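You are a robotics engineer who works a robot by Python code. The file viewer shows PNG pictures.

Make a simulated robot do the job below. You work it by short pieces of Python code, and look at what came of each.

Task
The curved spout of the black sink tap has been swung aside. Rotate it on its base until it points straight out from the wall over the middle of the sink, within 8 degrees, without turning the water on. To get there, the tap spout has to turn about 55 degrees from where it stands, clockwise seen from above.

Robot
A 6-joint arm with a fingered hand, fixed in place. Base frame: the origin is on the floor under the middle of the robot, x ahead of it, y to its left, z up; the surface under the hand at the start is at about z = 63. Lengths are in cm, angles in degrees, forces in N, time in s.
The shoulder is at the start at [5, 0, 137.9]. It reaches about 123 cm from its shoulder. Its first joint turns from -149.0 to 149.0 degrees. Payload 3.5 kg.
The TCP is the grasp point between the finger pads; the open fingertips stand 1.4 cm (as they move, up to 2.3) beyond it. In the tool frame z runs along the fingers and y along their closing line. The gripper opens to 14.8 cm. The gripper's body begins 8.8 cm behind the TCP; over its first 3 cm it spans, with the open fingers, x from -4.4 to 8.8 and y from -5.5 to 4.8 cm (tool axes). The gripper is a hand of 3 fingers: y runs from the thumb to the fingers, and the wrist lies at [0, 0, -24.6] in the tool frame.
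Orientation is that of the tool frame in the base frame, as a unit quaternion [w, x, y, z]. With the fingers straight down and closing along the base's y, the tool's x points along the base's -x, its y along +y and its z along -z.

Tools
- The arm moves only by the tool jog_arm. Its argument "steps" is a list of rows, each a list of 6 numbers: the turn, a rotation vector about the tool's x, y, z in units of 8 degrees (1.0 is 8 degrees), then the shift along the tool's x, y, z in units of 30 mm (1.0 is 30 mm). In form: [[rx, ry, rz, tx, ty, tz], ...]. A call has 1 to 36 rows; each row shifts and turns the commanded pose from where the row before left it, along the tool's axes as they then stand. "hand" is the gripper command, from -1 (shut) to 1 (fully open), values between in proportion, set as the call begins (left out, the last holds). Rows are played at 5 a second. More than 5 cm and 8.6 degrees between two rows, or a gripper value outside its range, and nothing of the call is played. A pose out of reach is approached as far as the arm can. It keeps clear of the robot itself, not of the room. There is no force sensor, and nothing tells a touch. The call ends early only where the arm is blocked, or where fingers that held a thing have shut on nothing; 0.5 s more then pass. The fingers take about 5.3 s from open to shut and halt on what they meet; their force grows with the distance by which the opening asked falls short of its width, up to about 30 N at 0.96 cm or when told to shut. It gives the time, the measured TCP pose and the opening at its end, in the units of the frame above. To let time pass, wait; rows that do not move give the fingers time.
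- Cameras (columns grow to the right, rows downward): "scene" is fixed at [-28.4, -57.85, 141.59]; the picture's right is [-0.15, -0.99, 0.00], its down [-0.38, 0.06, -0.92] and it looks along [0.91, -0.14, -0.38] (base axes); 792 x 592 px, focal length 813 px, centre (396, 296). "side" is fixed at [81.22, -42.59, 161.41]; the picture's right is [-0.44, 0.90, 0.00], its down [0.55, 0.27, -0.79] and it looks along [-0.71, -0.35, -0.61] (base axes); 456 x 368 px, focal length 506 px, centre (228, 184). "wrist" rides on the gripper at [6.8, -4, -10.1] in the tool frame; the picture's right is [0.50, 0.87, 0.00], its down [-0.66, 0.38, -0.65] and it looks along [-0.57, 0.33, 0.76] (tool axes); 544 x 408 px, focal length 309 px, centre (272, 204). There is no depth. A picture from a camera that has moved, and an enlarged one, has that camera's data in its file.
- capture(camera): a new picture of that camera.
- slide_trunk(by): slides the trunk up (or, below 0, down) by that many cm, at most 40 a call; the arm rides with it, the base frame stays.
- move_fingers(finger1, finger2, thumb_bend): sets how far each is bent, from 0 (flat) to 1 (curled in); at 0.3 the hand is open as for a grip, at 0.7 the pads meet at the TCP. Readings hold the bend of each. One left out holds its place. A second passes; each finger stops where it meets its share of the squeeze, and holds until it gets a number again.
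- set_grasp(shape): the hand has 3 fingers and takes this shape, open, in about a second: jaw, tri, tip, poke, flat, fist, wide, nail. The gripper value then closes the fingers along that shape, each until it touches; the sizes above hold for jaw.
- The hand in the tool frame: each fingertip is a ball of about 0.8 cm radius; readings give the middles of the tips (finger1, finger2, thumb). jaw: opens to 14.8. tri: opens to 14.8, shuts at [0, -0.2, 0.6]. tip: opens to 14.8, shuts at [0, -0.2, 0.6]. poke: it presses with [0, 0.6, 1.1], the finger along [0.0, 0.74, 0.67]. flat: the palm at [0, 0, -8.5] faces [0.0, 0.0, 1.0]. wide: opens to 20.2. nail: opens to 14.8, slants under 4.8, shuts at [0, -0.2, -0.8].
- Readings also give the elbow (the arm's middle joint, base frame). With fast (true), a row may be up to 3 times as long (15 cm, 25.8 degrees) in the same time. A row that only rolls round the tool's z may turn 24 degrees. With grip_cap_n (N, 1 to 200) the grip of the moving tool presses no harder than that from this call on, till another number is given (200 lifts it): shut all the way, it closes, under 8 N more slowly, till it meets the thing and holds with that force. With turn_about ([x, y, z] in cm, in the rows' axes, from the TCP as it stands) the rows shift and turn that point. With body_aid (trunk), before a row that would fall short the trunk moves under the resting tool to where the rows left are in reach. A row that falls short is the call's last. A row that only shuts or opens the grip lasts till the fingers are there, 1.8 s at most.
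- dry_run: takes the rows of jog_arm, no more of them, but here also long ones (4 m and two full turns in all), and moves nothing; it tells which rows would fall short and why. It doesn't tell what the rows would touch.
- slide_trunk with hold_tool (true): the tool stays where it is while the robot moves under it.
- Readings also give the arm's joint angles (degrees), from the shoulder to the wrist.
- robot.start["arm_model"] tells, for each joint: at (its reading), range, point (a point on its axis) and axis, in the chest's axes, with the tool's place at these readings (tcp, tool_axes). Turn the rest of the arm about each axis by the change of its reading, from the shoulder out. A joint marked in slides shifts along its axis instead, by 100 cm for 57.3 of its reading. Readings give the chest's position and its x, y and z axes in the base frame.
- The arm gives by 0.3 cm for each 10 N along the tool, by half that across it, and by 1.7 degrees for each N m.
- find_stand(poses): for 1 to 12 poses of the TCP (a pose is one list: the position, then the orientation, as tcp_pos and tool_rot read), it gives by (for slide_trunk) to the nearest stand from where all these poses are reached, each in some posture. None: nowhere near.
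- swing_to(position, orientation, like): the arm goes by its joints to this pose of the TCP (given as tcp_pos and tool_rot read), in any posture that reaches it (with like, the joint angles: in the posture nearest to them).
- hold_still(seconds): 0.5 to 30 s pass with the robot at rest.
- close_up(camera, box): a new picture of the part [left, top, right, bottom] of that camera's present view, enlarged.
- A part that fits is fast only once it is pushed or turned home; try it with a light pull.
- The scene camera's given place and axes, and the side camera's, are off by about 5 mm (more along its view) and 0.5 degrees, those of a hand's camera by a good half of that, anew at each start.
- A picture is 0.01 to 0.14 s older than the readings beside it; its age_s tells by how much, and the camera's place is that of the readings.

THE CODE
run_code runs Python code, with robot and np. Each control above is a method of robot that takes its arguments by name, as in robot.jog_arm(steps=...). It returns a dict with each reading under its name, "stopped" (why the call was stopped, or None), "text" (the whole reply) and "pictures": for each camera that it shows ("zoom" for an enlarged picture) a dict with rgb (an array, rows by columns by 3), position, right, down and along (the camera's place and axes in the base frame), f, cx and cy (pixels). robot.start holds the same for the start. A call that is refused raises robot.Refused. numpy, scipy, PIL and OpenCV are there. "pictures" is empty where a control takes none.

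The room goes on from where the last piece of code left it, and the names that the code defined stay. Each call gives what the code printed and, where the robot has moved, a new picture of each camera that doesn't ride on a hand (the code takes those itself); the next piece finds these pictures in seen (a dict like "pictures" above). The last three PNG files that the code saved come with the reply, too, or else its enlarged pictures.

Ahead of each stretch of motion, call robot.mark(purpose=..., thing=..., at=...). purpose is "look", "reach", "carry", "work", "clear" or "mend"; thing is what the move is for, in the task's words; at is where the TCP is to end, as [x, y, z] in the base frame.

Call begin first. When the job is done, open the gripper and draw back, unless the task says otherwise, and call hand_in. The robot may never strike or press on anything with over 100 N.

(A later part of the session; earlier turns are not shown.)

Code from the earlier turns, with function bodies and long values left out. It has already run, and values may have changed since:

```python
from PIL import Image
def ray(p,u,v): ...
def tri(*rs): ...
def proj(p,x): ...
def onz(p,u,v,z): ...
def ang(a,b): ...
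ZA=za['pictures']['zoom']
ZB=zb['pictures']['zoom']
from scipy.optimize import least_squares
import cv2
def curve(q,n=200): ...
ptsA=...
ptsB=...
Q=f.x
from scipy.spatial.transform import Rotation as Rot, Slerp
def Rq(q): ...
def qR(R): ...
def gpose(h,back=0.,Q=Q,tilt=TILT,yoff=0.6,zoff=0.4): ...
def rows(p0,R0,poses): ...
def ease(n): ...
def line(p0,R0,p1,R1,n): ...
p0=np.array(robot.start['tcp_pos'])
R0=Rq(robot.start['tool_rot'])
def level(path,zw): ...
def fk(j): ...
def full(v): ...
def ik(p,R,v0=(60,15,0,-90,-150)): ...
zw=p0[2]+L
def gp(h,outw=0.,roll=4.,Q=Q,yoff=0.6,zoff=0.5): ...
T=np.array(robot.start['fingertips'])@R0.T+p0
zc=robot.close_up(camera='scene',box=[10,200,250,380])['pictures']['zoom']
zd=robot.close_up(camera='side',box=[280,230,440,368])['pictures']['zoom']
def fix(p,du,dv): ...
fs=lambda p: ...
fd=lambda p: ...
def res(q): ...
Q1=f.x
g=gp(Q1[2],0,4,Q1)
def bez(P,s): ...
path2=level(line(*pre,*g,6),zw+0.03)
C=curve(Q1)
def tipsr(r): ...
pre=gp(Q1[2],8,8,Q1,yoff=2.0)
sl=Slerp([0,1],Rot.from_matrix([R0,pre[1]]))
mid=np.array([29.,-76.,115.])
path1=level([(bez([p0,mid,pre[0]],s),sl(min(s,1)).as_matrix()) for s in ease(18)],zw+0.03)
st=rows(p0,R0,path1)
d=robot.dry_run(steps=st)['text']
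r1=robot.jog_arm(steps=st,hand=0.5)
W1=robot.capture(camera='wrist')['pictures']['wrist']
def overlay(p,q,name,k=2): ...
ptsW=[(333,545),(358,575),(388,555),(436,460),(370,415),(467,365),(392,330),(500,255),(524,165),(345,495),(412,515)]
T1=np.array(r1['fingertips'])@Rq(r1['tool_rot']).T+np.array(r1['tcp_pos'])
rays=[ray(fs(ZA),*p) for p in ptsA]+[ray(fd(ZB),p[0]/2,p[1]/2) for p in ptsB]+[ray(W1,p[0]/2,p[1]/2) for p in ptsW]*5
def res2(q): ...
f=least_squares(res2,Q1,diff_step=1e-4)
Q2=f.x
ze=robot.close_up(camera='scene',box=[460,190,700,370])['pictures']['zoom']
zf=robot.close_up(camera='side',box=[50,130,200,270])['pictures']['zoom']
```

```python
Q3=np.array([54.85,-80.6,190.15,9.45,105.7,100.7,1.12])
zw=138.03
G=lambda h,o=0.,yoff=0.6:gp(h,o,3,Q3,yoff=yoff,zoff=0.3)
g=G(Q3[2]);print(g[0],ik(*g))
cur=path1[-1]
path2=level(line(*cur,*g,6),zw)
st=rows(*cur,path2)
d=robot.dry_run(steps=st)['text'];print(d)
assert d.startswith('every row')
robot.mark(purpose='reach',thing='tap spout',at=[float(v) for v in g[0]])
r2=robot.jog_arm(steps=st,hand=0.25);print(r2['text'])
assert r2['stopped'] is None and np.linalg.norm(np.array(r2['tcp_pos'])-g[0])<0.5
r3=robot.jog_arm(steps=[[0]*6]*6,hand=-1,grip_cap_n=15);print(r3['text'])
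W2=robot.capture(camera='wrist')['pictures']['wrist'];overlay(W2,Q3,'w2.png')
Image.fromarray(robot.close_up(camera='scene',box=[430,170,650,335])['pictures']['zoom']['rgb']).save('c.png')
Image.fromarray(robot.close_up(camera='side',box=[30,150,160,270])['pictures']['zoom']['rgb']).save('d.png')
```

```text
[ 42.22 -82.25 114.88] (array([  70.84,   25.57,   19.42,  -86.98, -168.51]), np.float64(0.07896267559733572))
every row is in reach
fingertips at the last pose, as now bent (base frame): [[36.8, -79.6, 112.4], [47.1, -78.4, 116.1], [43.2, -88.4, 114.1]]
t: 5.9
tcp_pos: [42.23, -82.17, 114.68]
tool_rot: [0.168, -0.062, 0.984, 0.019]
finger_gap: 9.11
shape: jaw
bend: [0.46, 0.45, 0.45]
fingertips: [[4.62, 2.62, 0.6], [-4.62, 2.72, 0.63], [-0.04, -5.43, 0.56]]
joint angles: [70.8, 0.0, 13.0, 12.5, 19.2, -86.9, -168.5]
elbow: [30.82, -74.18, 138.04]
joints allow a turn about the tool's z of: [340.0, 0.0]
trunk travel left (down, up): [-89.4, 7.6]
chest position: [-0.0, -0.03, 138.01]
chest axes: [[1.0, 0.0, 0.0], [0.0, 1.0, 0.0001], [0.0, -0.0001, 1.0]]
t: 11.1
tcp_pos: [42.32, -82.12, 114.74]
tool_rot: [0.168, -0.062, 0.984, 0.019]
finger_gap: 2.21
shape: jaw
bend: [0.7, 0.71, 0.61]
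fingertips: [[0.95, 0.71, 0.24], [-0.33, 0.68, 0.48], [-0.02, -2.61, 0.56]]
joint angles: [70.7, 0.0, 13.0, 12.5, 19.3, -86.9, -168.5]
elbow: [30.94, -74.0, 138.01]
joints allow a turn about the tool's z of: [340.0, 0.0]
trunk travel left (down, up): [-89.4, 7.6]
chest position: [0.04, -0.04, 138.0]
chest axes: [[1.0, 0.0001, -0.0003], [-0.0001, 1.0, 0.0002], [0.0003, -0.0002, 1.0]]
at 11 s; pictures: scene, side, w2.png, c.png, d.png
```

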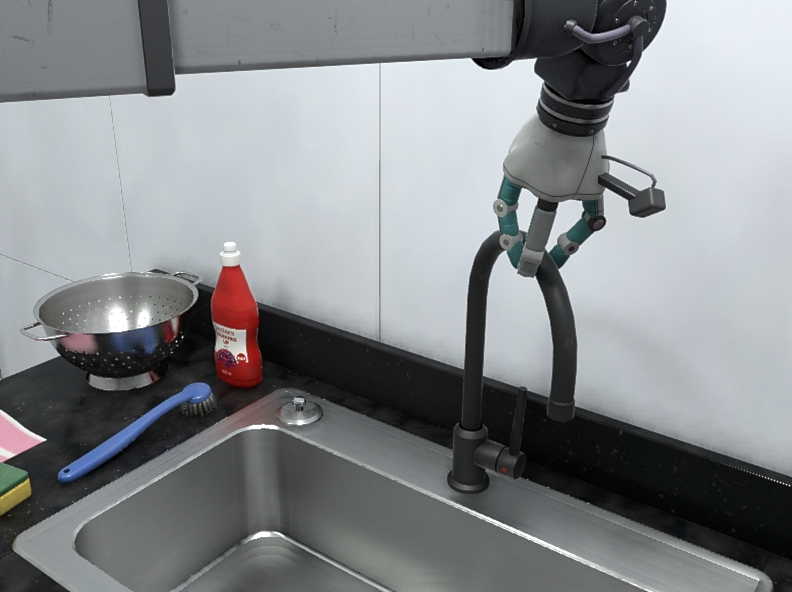

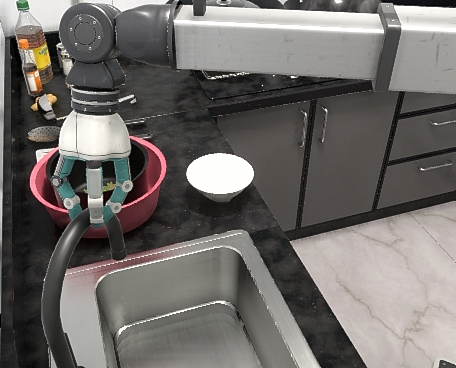

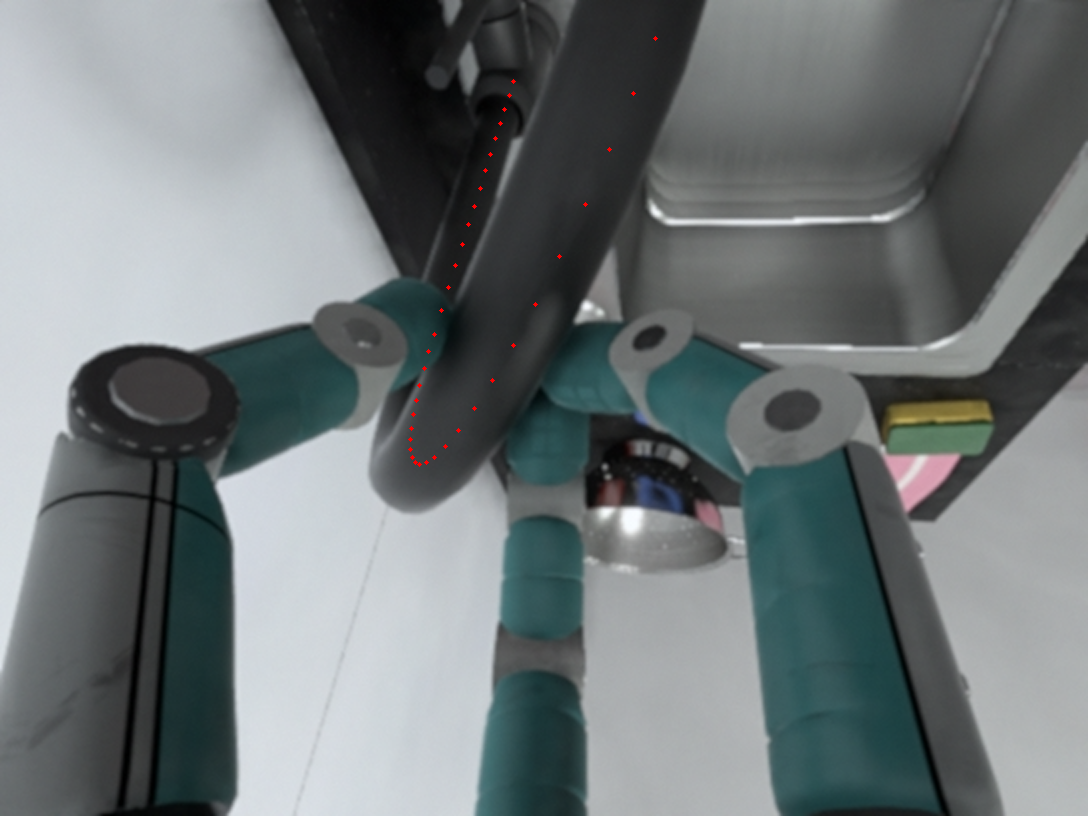

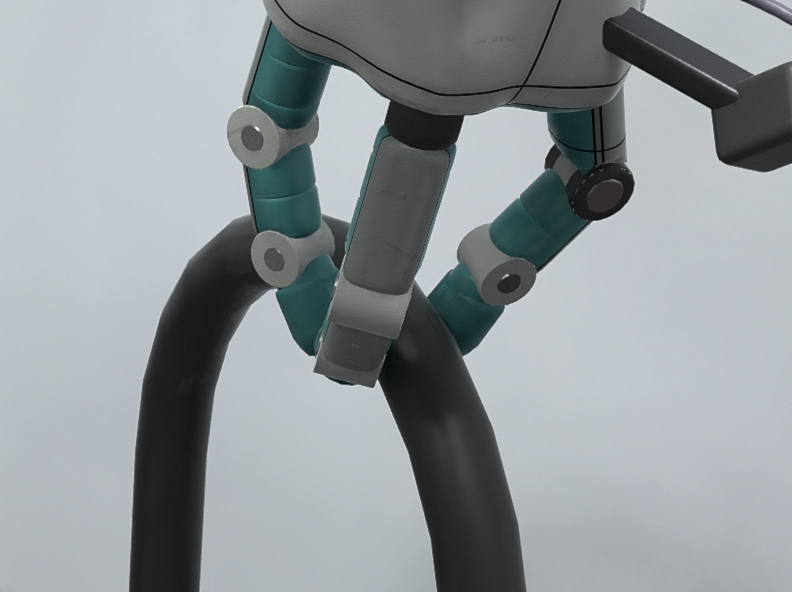

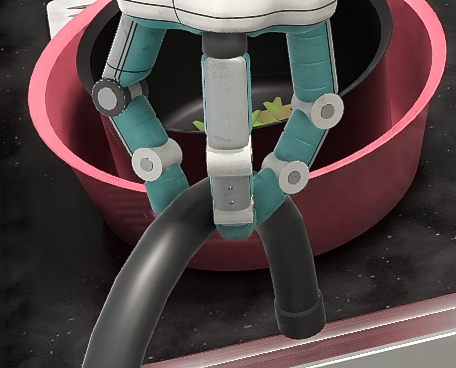

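```python
cur=path2[-1]
HE=133.8
path3=level([G(Q3[2]+(HE-Q3[2])*s) for s in ease(16)],zw)
st=rows(*cur,path3)
d=robot.dry_run(steps=st)['text'];print(d)
assert d.startswith('every row')
robot.mark(purpose='work',thing='tap spout',at=[float(v) for v in path3[-1][0]])
r4=robot.jog_arm(steps=st);print(r4['text']);print(path3[-1][0],np.array(qR(path3[-1][1])))
Qe=Q3.copy();Qe[2]=135
W3=robot.capture(camera='wrist')['pictures']['wrist'];overlay(W3,Qe,'w3.png')
Qs=Q.copy();Qs[2]=135
ZS=robot.close_up(camera='scene',box=[280,190,580,500])['pictures']['zoom'];overlay(ZS,Qs,'c.png',1)
ZD=robot.close_up(camera='side',box=[20,200,240,368])['pictures']['zoom'];overlay(ZD,Qs,'d.png',2)
```

```text
every row is in reach
fingertips at the last pose, as now bent (base frame): [[46.5, -69.9, 114.2], [47.3, -70.8, 114.5], [44.6, -72.8, 114.2]]
t: 14.6
tcp_pos: [46.56, -71.15, 114.71]
tool_rot: [0.16, 0.408, 0.897, -0.064]
finger_gap: 2.29
shape: jaw
bend: [0.7, 0.71, 0.6]
fingertips: [[0.94, 0.39, 0.27], [-0.32, 0.57, 0.54], [0.07, -2.71, 0.62]]
joint angles: [61.2, 0.0, 8.9, 8.4, 5.2, -70.8, -103.3]
elbow: [36.09, -56.25, 137.97]
joints allow a turn about the tool's z of: [270.0, -70.0]
trunk travel left (down, up): [-89.4, 7.6]
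chest position: [0.07, -0.03, 137.9]
chest axes: [[1.0, -0.0001, -0.0002], [0.0001, 1.0, 0.0002], [0.0002, -0.0002, 1.0]]
[ 46.48 -71.   114.86] [ 0.16  0.41  0.9  -0.06]
at 15 s; pictures: scene, side, w3.png, c.png, d.png
```

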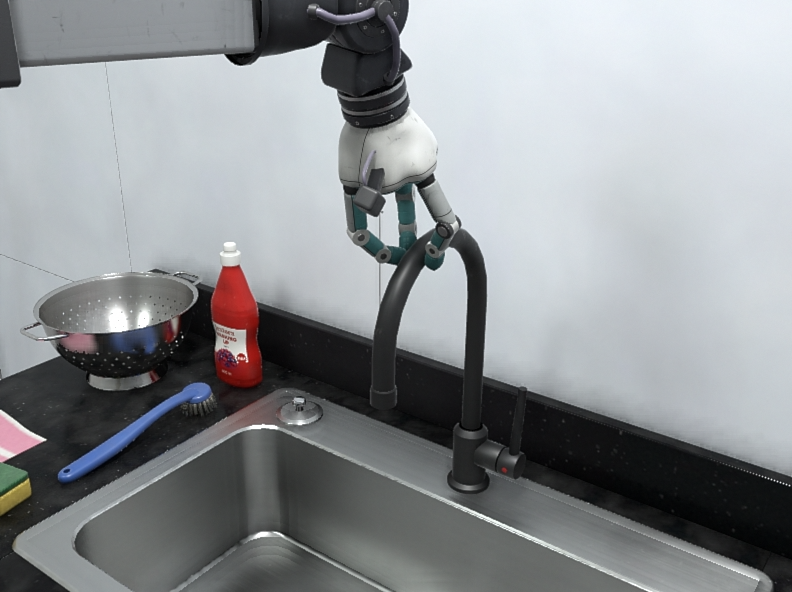

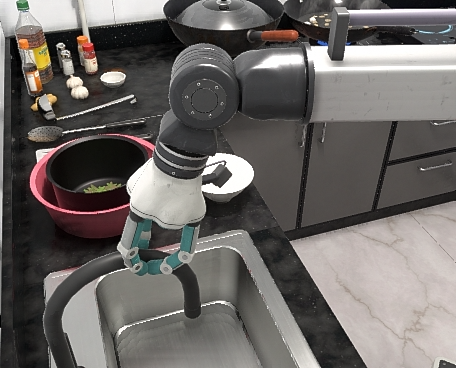

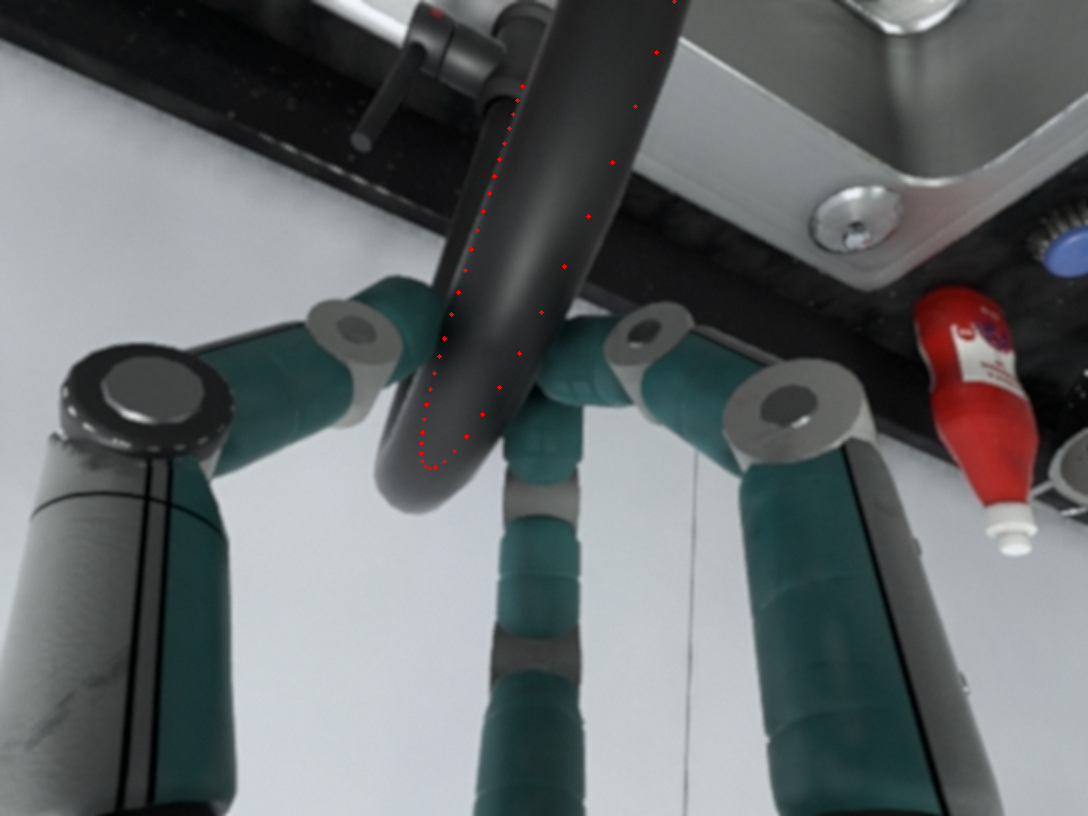

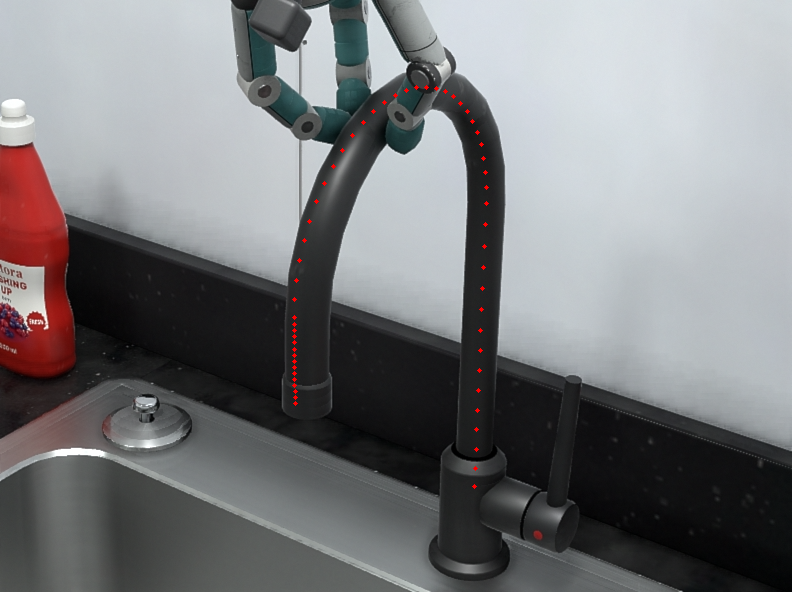

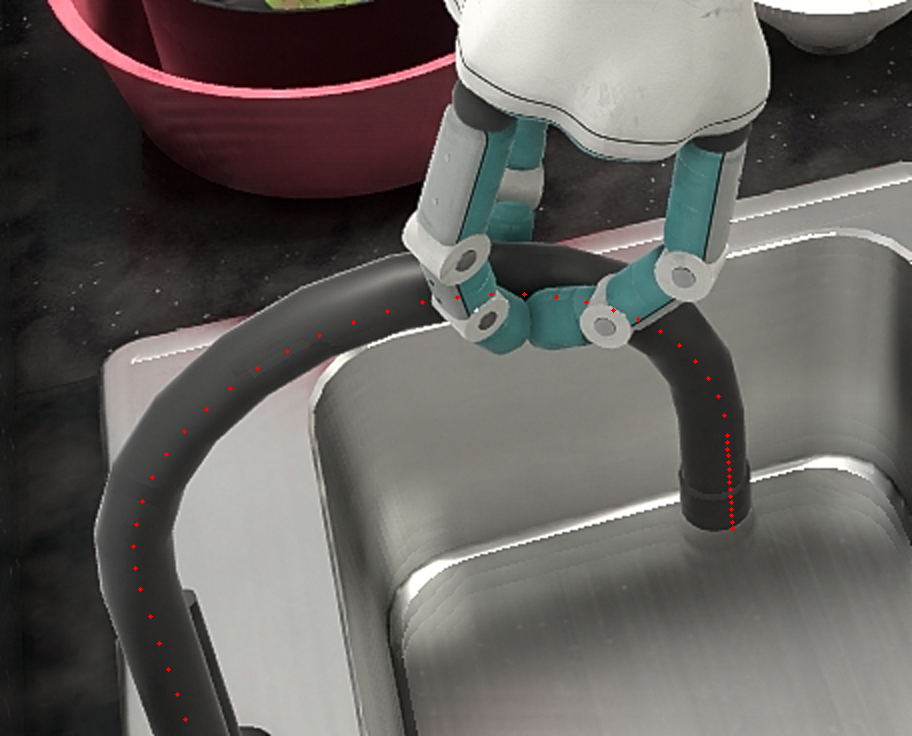

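```python
n,err=tri(ray(ZS,306.5,406),ray(ZD,716/2,507/2));print(n,err,ang(Q[:2],n[:2]),np.linalg.norm(n[:2]-Q[:2]))
for h in (135,136,137,138,139):
    q=Q.copy();q[2]=h;c=curve(q)[-1];print(h,proj(ZS,c),proj(ZD,c)*2)
```

```text
[ 41.6  -67.7  101.11] [np.float64(0.18856549043756354), np.float64(0.18856549043753715)] 137.47496665327753 18.839824550775102
135 [295.14 403.59] [732.68 528.45]
136 [300.24 405.44] [730.  521.1]
137 [305.43 407.26] [727.18 513.85]
138 [310.71 409.04] [724.23 506.69]
139 [316.07 410.78] [721.14 499.63]
at 15 s; pictures: none, as the robot has not moved
```

```python
cur=path3[-1]
outp=G(HE,22,yoff=1.2)
path4=level(line(*cur,*outp,11),zw)
st=rows(*cur,path4)
d=robot.dry_run(steps=st)['text'];print(d)
assert d.startswith('every row')
robot.mark(purpose='clear',thing='tap spout',at=[float(v) for v in path4[-1][0]])
r5=robot.jog_arm(steps=[[0]*6],hand=1);print(r5['t'],r5['finger_gap'],r5['fingertips'])
assert r5['finger_gap']>4.5
r6=robot.jog_arm(steps=st);print(r6['text'])
W4=robot.capture(camera='wrist')['pictures']['wrist'];overlay(W4,Qe,'w4.png')
ZS=robot.close_up(camera='scene',box=[280,190,580,500])['pictures']['zoom'];overlay(ZS,Qs,'c.png',1)
ZD=robot.close_up(camera='side',box=[20,200,240,368])['pictures']['zoom'];overlay(ZD,Qs,'d.png',2)
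```

```text
every row is in reach
fingertips at the last pose, as now bent (base frame): [[31.5, -53.7, 114.2], [32.4, -54.6, 114.4], [29.8, -56.6, 114.2]]
17.5 14.78 [[7.16, 4.1, 0.59], [-7.1, 4.12, 0.55], [0.03, -8.23, 0.64]]
t: 20.0
tcp_pos: [31.76, -54.73, 114.67]
tool_rot: [0.16, 0.409, 0.896, -0.064]
finger_gap: 14.78
shape: jaw
bend: [0.3, 0.3, 0.3]
fingertips: [[7.16, 4.1, 0.59], [-7.1, 4.12, 0.55], [0.03, -8.23, 0.64]]
joint angles: [66.8, 0.0, 2.8, 2.3, 7.2, -71.5, -109.1]
elbow: [21.88, -39.58, 138.06]
joints allow a turn about the tool's z of: [280.0, -60.0]
trunk travel left (down, up): [-89.4, 7.6]
chest position: [0.05, -0.02, 137.91]
chest axes: [[1.0, 0.0, 0.0], [0.0, 1.0, 0.0], [0.0, 0.0, 1.0]]
at 20 s; pictures: scene, side, w4.png, c.png, d.png
```

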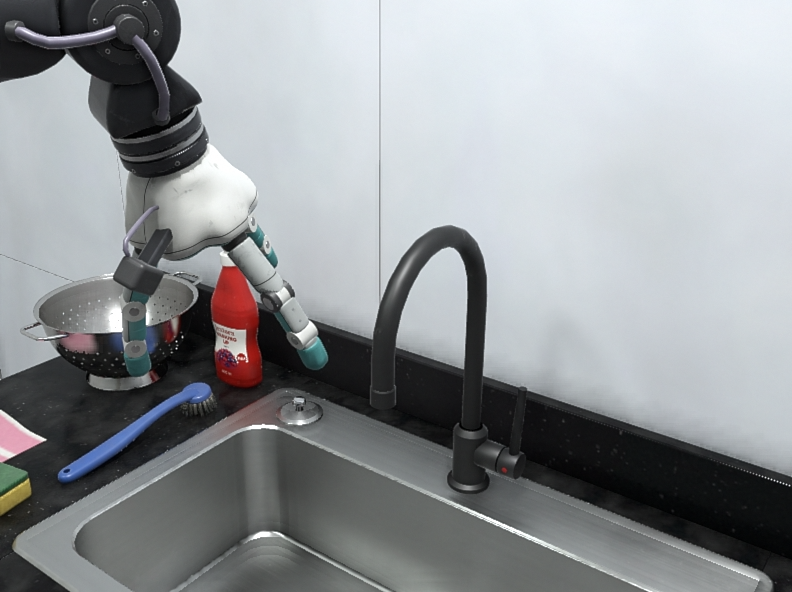

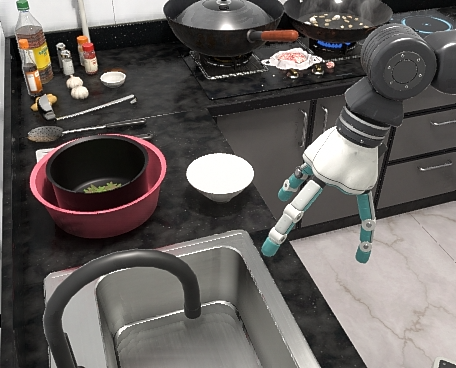

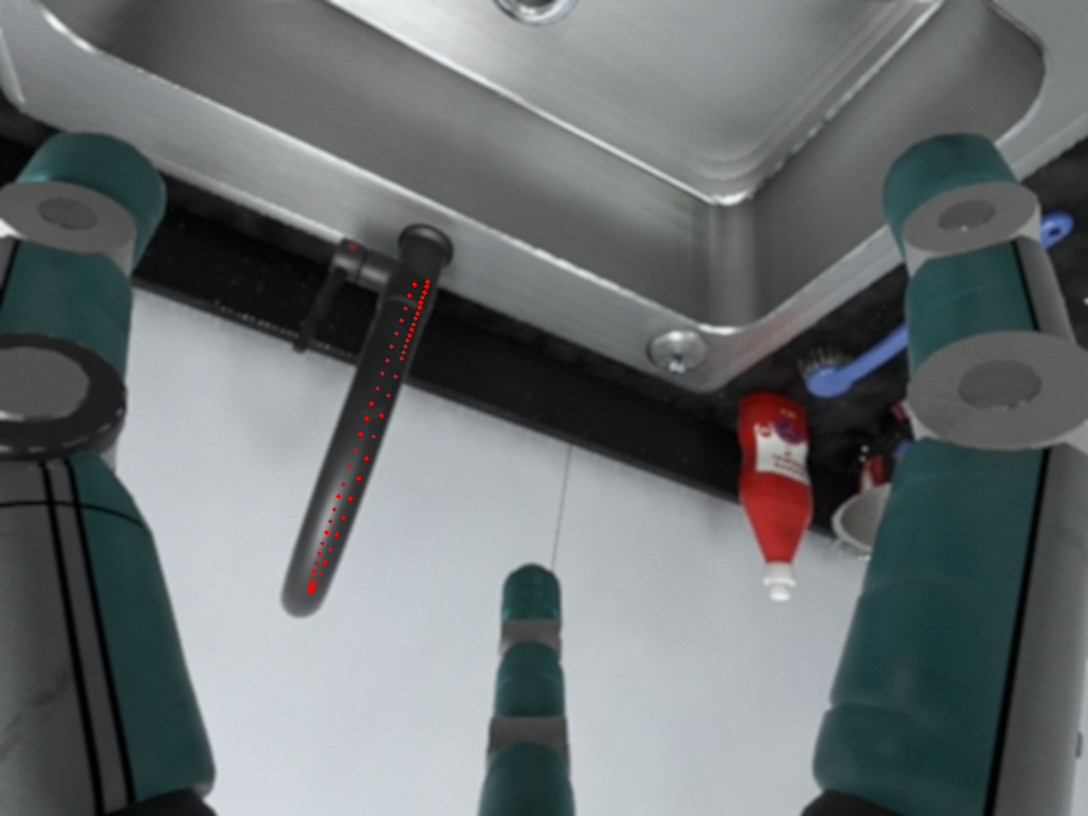

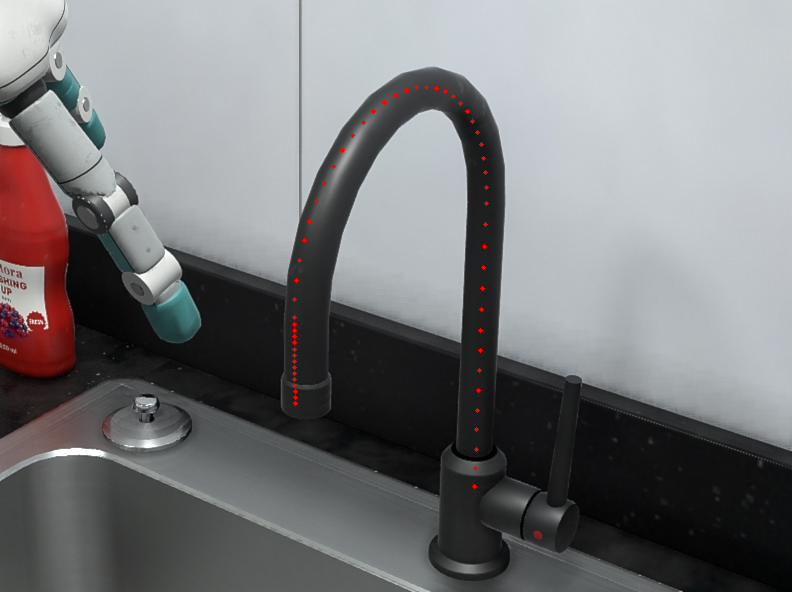

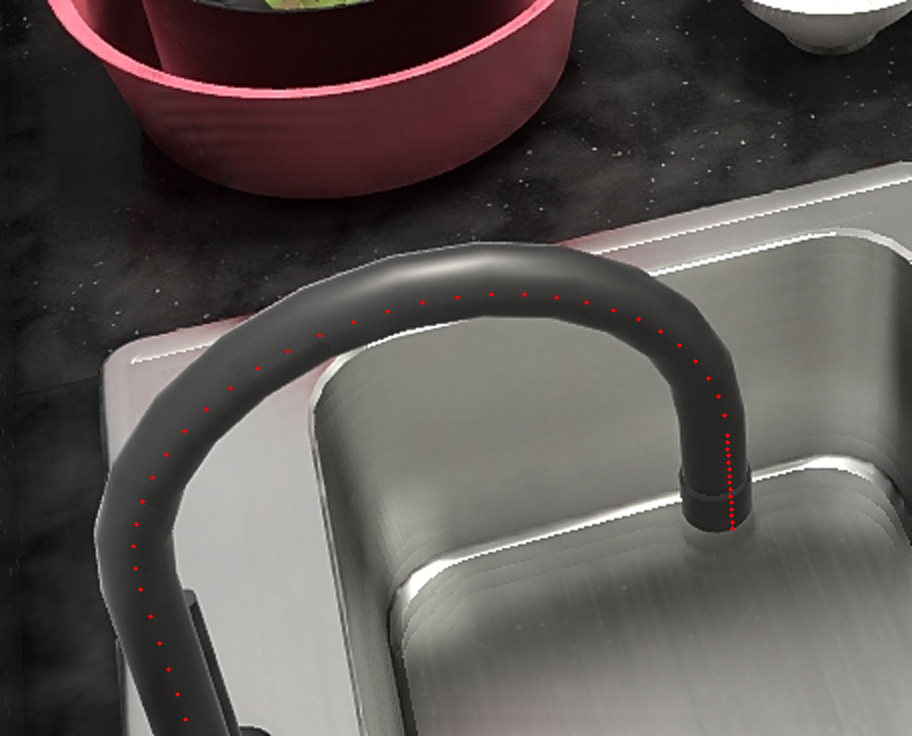

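Request:
hand_in()

```text
Handed in.
```

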